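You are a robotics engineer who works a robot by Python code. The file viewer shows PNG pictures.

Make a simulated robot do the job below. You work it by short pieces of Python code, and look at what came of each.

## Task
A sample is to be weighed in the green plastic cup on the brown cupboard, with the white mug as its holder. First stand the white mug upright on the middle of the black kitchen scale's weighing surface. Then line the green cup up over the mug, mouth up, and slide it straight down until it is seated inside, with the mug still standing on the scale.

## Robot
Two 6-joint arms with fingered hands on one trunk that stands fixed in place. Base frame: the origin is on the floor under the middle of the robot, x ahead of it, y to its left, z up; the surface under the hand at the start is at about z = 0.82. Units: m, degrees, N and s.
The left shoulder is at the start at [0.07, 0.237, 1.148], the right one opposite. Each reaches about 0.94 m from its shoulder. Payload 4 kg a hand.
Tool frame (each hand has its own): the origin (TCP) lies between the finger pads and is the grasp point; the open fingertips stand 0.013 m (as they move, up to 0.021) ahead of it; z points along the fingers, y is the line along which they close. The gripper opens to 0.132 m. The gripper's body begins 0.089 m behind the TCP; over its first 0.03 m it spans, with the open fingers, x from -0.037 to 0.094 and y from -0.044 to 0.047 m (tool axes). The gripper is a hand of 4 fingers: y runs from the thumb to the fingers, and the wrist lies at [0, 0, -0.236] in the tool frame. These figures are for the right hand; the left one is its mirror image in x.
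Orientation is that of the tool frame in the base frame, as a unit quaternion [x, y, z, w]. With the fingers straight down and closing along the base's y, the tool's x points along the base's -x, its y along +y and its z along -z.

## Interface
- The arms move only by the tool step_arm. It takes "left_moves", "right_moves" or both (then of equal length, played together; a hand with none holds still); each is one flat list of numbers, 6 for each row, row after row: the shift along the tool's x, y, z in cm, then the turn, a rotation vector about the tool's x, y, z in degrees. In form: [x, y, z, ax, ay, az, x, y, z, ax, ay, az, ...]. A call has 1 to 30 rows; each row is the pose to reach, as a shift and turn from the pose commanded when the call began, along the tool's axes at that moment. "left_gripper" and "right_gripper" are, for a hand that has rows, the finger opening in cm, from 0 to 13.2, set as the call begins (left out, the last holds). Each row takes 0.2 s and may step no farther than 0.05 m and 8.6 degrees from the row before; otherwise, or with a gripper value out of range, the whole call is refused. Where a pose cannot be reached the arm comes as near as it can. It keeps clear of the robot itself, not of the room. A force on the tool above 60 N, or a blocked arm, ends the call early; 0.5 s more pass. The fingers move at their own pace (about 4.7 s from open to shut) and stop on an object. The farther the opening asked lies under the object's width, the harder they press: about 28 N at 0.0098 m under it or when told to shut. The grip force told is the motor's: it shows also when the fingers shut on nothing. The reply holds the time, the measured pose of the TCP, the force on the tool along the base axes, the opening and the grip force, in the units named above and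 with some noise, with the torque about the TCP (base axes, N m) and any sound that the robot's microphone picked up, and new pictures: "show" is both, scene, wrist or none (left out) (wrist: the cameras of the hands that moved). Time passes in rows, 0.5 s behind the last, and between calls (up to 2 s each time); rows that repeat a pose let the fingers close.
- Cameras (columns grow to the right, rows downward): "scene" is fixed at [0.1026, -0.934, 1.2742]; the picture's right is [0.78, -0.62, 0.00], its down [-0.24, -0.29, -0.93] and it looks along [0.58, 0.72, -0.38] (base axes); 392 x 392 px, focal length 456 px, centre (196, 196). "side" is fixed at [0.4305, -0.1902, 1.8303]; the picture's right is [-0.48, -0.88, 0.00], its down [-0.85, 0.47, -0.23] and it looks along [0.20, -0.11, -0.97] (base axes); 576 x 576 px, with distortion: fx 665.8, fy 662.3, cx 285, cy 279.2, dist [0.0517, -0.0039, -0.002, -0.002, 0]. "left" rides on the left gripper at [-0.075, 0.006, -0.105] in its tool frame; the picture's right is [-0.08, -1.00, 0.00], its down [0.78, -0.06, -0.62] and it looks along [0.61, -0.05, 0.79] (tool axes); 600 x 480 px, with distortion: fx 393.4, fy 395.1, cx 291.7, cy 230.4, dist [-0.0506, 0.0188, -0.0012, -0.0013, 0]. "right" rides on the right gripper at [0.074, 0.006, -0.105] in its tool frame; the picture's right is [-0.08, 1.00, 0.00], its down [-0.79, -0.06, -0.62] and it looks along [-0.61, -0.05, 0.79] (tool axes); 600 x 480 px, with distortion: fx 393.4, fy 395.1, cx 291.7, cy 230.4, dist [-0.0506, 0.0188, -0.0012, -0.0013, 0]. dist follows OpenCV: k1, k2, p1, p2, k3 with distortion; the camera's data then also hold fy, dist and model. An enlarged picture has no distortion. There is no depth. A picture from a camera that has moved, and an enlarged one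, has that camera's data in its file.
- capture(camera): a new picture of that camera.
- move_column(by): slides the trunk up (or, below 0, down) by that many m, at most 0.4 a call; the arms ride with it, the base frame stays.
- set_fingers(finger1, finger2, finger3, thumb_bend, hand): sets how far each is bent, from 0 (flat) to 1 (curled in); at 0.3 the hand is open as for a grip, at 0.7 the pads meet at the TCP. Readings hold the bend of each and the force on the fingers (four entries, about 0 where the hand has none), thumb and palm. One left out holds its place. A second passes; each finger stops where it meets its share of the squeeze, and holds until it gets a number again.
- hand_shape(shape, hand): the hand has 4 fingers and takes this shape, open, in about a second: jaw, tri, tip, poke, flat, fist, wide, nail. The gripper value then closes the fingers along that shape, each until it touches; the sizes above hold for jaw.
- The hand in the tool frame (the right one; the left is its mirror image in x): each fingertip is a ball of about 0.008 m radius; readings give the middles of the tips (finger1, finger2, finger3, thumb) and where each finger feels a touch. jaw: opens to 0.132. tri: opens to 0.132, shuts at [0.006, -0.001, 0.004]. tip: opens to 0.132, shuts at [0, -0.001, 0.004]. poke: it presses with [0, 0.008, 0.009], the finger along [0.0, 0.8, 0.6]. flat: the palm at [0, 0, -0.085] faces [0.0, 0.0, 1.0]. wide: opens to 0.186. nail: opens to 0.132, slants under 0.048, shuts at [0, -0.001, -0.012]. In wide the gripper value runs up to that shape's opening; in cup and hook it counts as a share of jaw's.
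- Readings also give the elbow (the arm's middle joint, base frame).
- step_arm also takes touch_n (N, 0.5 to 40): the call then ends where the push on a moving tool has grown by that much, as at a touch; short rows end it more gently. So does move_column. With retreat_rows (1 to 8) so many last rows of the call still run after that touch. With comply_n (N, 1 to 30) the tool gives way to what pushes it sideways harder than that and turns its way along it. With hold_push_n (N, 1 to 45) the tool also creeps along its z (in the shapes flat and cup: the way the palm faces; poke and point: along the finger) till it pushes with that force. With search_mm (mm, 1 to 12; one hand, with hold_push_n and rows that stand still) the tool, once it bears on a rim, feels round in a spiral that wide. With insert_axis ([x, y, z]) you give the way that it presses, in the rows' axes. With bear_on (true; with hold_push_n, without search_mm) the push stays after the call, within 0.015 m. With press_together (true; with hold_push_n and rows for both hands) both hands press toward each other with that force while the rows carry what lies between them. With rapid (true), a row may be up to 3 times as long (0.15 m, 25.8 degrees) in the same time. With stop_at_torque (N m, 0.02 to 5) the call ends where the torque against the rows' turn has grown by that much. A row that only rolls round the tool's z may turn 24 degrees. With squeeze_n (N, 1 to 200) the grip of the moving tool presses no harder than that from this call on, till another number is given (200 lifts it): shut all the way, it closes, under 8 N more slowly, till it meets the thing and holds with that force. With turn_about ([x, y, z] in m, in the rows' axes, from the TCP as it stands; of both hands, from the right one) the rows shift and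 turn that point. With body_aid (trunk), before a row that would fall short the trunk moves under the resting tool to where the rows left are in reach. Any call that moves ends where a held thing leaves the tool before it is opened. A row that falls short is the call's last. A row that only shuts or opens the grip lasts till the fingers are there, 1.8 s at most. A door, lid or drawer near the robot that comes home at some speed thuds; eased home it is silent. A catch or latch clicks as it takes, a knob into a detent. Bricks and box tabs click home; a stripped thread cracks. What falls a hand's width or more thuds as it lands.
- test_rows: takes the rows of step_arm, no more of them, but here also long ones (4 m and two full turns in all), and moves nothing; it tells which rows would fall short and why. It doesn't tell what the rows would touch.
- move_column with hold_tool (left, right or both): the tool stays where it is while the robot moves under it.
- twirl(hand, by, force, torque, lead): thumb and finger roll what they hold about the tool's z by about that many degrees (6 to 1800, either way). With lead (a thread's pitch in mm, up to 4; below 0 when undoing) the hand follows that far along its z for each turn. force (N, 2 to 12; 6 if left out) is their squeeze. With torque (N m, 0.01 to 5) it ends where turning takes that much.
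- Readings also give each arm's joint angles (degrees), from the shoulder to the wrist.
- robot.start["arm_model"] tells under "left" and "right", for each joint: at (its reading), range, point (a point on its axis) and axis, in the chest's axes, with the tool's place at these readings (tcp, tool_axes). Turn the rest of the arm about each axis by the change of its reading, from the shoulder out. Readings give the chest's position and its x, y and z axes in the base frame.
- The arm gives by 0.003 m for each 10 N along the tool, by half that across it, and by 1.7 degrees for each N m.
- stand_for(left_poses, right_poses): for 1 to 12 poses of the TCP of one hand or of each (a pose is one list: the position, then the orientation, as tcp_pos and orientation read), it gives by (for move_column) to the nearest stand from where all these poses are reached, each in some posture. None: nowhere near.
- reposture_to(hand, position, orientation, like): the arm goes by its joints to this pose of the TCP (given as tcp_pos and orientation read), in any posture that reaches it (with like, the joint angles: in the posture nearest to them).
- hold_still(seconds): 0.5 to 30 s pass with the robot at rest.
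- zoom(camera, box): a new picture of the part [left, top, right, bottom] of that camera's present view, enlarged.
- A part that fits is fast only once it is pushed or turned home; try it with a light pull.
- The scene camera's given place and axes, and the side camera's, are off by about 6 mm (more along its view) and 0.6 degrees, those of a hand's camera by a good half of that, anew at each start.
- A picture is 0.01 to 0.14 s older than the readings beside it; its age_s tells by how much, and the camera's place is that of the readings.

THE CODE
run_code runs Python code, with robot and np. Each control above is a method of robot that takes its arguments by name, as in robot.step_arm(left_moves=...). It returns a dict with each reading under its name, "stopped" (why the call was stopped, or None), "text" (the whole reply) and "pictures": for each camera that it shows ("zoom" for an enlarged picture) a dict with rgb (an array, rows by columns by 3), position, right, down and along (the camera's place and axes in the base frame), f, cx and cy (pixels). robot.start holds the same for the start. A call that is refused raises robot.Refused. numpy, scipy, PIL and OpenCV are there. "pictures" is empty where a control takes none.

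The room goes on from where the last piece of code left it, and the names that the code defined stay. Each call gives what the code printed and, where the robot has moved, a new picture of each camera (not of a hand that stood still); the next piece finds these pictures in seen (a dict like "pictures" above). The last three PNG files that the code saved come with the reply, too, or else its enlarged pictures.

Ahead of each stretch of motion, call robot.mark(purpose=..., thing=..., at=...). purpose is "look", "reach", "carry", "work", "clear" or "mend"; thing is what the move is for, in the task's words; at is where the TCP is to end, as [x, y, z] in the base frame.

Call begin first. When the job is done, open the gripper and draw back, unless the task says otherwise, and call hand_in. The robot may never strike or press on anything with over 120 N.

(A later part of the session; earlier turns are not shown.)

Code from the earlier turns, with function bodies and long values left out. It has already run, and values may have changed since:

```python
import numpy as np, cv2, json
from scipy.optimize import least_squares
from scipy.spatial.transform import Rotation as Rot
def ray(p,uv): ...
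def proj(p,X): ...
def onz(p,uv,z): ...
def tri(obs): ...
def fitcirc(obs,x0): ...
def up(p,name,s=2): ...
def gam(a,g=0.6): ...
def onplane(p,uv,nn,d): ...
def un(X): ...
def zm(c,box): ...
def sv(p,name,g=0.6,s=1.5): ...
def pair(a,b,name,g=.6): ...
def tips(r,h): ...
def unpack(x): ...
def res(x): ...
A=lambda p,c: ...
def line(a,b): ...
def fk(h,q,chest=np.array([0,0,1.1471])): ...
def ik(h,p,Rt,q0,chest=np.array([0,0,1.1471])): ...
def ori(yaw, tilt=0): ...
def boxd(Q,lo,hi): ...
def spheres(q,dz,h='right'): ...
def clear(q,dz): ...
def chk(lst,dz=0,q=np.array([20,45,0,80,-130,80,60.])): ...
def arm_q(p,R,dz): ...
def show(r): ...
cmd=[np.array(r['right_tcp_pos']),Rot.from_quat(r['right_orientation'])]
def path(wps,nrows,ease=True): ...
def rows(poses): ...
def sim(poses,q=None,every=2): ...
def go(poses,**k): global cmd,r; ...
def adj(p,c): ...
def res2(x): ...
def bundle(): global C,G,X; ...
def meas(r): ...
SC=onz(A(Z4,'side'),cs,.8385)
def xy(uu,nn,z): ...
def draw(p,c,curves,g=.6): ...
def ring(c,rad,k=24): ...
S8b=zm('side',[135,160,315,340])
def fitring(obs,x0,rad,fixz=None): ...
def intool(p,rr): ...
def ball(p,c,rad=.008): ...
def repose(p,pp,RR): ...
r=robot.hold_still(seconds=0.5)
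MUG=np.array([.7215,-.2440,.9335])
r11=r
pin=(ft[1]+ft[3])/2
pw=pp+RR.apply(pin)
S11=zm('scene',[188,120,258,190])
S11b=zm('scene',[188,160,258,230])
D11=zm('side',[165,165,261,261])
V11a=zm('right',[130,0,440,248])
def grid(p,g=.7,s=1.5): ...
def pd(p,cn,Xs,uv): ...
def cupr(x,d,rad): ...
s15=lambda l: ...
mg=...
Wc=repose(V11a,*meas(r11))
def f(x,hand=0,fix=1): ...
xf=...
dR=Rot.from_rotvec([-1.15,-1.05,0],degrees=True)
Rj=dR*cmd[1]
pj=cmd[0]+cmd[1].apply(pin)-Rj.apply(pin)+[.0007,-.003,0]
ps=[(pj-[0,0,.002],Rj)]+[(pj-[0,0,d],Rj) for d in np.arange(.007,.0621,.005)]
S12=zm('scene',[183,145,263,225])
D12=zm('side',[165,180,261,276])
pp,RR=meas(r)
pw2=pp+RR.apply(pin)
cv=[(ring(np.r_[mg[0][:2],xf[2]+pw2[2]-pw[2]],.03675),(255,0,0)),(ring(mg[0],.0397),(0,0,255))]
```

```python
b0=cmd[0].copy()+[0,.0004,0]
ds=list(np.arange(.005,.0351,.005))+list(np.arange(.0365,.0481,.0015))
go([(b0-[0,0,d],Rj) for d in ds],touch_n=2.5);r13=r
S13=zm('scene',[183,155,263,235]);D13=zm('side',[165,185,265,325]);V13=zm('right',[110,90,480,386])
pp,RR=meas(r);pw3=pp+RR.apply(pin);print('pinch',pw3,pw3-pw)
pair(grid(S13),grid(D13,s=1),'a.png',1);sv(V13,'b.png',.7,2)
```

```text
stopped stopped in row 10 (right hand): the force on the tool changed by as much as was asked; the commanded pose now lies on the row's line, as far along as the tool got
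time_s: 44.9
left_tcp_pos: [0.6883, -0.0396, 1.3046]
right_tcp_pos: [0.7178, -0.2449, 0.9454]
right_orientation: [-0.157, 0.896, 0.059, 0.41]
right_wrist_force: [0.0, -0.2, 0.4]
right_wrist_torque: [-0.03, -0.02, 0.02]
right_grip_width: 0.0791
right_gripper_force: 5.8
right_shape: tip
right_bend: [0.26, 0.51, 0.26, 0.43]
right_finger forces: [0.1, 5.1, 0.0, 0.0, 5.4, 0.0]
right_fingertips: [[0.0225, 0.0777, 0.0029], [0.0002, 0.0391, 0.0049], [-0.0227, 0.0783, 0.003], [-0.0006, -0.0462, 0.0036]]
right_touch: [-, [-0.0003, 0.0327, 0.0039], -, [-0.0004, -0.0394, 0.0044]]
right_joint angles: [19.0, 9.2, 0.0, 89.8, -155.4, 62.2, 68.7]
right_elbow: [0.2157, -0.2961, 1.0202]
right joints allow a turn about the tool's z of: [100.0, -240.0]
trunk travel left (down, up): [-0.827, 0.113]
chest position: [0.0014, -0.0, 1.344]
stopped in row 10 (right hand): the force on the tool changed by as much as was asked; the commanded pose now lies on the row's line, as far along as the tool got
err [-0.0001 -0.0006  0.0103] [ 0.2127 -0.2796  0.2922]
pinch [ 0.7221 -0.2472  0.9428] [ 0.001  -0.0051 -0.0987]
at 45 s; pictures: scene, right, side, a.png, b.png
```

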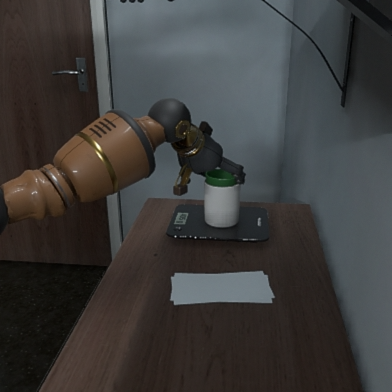

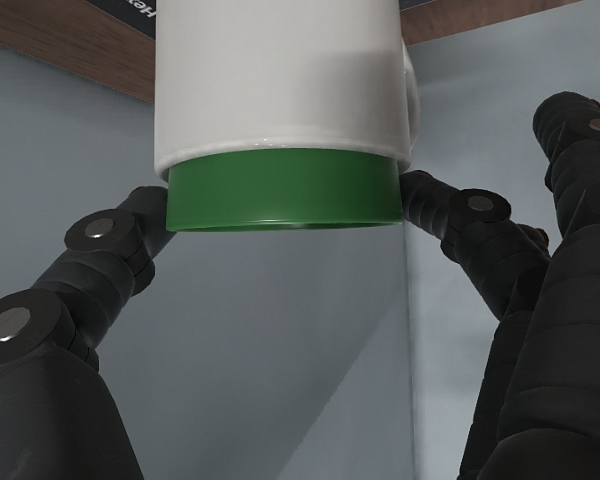

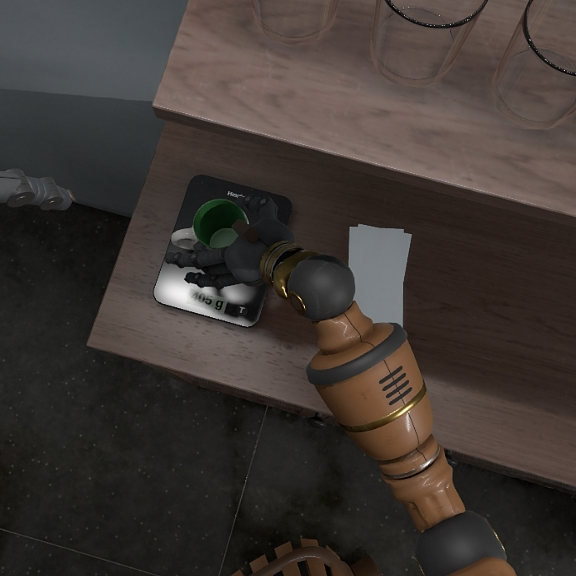

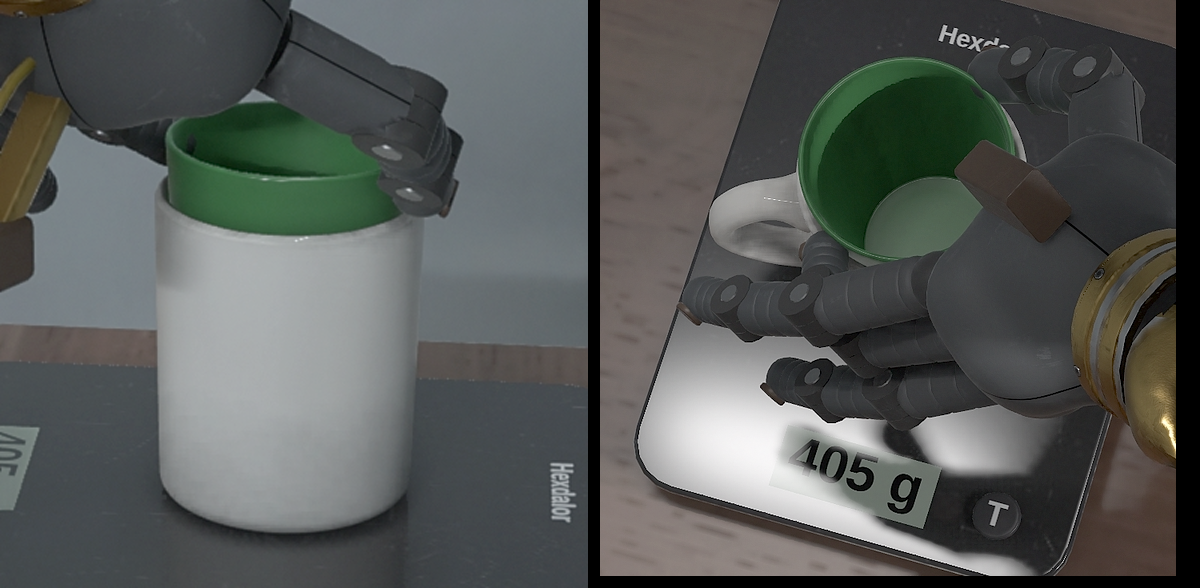

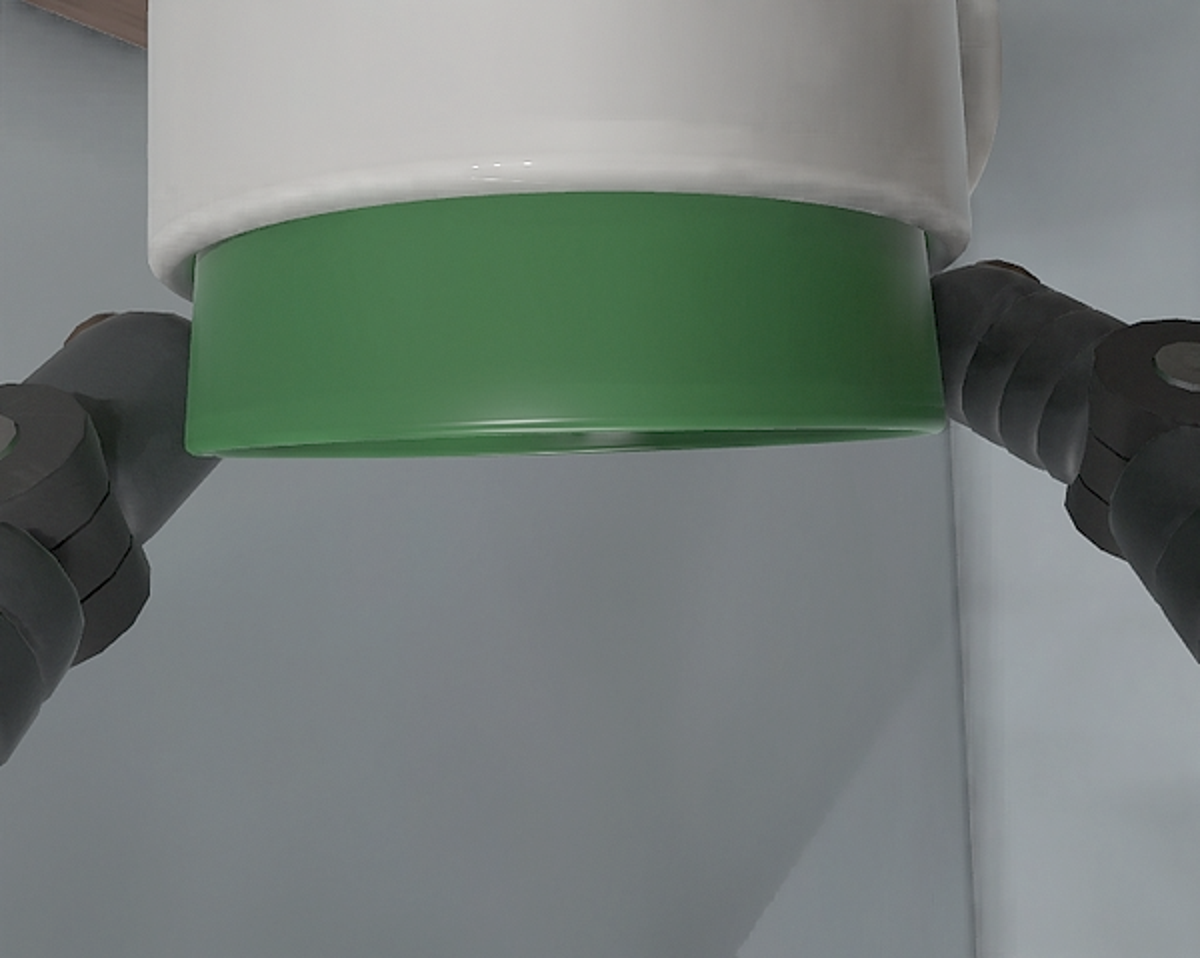

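```python
pe=cmd[0]+[-.10,-.015,.085]
ps=[(cmd[0].copy(),cmd[1])]+path([(cmd[0]+[-.015,-.005,.03],cmd[1]),(pe,cmd[1])],8)
sim(ps,every=4)
robot.mark(purpose='clear',thing='green plastic cup',at=pe.tolist())
go(ps,right_gripper=10.5);r14=r
S14=zm('scene',[183,155,263,235]);D14=zm('side',[135,160,315,340]);V14=robot.capture(camera='right')['pictures']['right']
pair(grid(S14),grid(D14,s=1),'a.png',1)
```

```text
[ 0.7178 -0.2449  0.9454] [  19.    9.   -0.   90. -155.   62.   69.] 0.0 {'shelf': 0.163, 'cupb': 0.088, 'wall': 0.138, 'left': 0.239}
[ 0.681  -0.2539  0.9981] [  16.   13.   -0.  103. -154.   71.   74.] 0.0 {'shelf': 0.118, 'cupb': 0.141, 'wall': 0.158, 'left': 0.222}
[ 0.6178 -0.2599  1.0304] [   9.   20.   -0.  117. -150.   76.   82.] 0.0 {'shelf': 0.111, 'cupb': 0.162, 'wall': 0.198, 'left': 0.229}
stopped None
time_s: 48.0
left_tcp_pos: [0.6881, -0.0401, 1.3038]
right_tcp_pos: [0.6183, -0.2579, 1.0303]
right_orientation: [-0.157, 0.897, 0.058, 0.41]
right_wrist_force: [-0.3, 0.0, -0.1]
right_wrist_torque: [-0.01, 0.01, 0.0]
right_grip_width: 0.1047
right_gripper_force: 0.1
right_shape: tip
right_bend: [0.02, 0.39, 0.02, 0.38]
right_finger forces: [0.0, 0.0, 0.1, 0.1, 0.0, 0.0]
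right_fingertips: [[0.023, 0.1017, -0.012], [-0.0005, 0.0594, 0.0053], [-0.0229, 0.1024, -0.0115], [0.0, -0.0616, 0.005]]
right_joint angles: [9.0, 19.5, 0.0, 117.5, -150.7, 76.0, 82.1]
right_elbow: [0.1588, -0.3583, 1.0135]
right joints allow a turn about the tool's z of: [90.0, -250.0]
trunk travel left (down, up): [-0.827, 0.113]
chest position: [0.0017, -0.0, 1.3435]
err [ 0.0005  0.002  -0.0001] [-0.1094  0.029  -0.065 ]
at 48 s; pictures: scene, right, side, a.png
```

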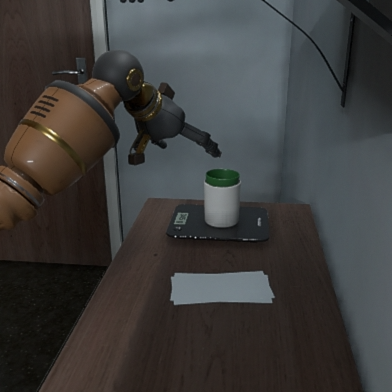

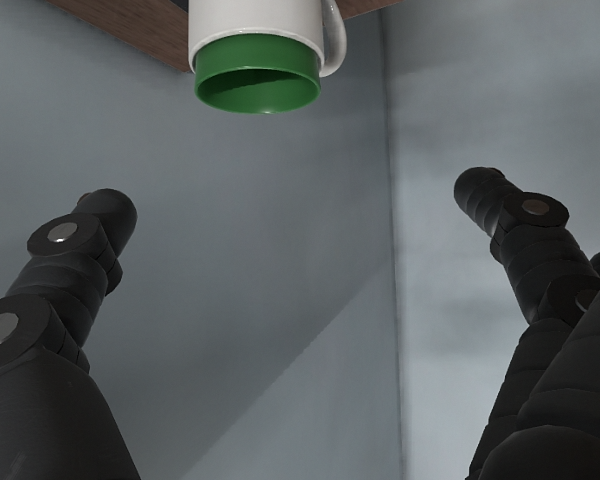

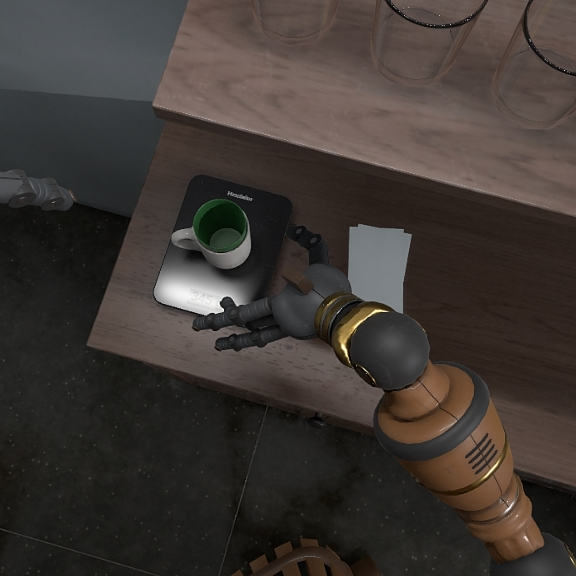

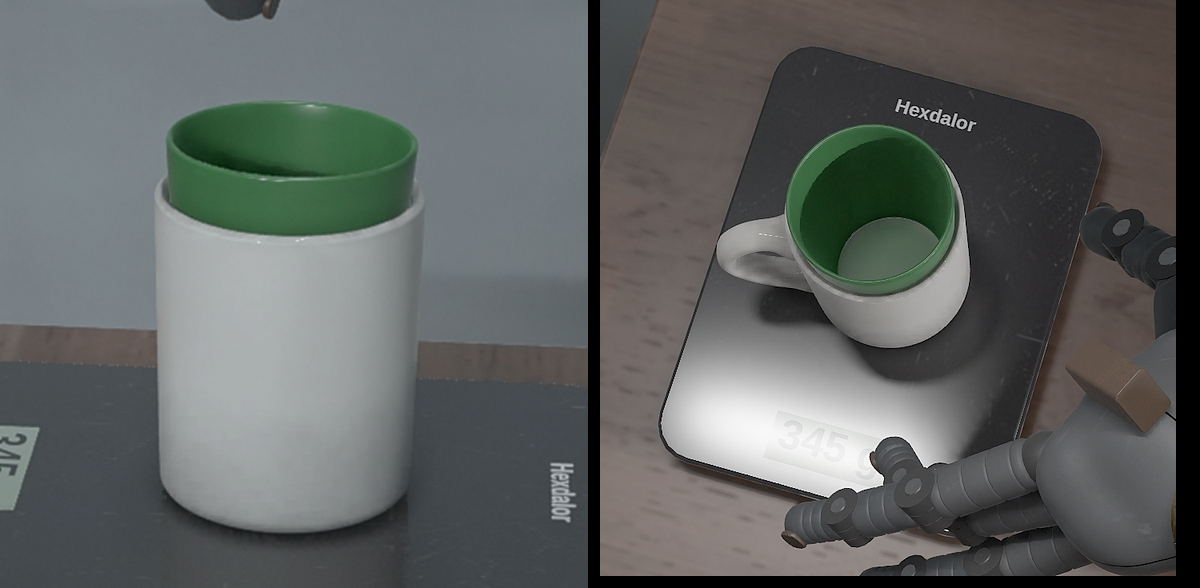

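```python
mb_=fitring([(D14,'side',[(370,275),(350,322),(292,347),(235,325)]),(S14,'scene',s15([(160,480),(410,488),(285,533)]))],[.72,-.243,.842],.0378,.8415)[0]
print('mug foot',mb_,'off scale middle (u,n)',(un(mb_)-un(SC.mean(0)))[0,:2])
def f2(x):
    return pd(S14,'scene',cupr(x,0,.03675),s15([(166,137),(418,143),(292,100),(292,180),(200,112),(385,169)]))+pd(D14,'side',cupr(x,0,.03675),[(185,205),(356,203),(270,124),(270,284)])+pd(D14,'side',cupr(x,.096,.0267),[(238,265),(255,232),(292,217),(330,229)])
x0=np.r_[.72,-.243,.949,.0,.0]
s=least_squares(lambda d:f2(x0+(d-1)*[1,1,1,10,10]),np.ones(5),diff_step=1e-4);x=x0+(s.x-1)*[1,1,1,10,10]
print('cup rim',x[:3],'lean',np.degrees(x[3:]),'above mug rim',x[2]-mg[0][2],np.std(s.fun))
sv(zm('right',[170,0,360,152]),'a.png',.7,1.5)
```

```text
mug foot [ 0.7182 -0.2442  0.842 ] off scale middle (u,n) [-0.0028  0.0061]
cup rim [ 0.7189 -0.2437  0.9498] lean [-0.3708  1.9009] above mug rim 0.01722560576693255 0.6446481998790251
at 48 s; pictures: a.png
```

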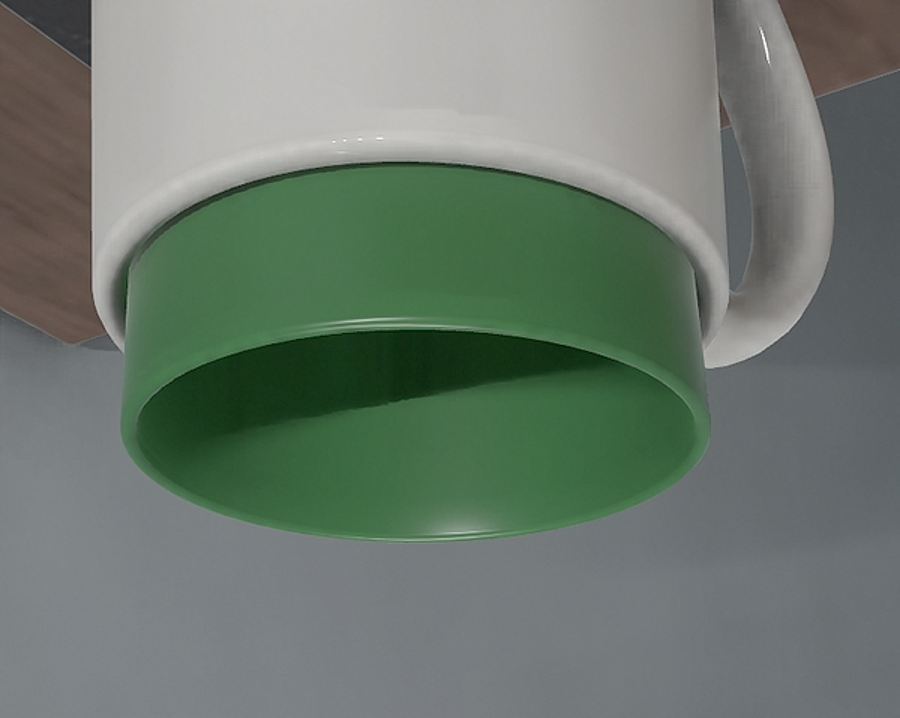

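Request:
hand_in()

```text
Handed in.
```

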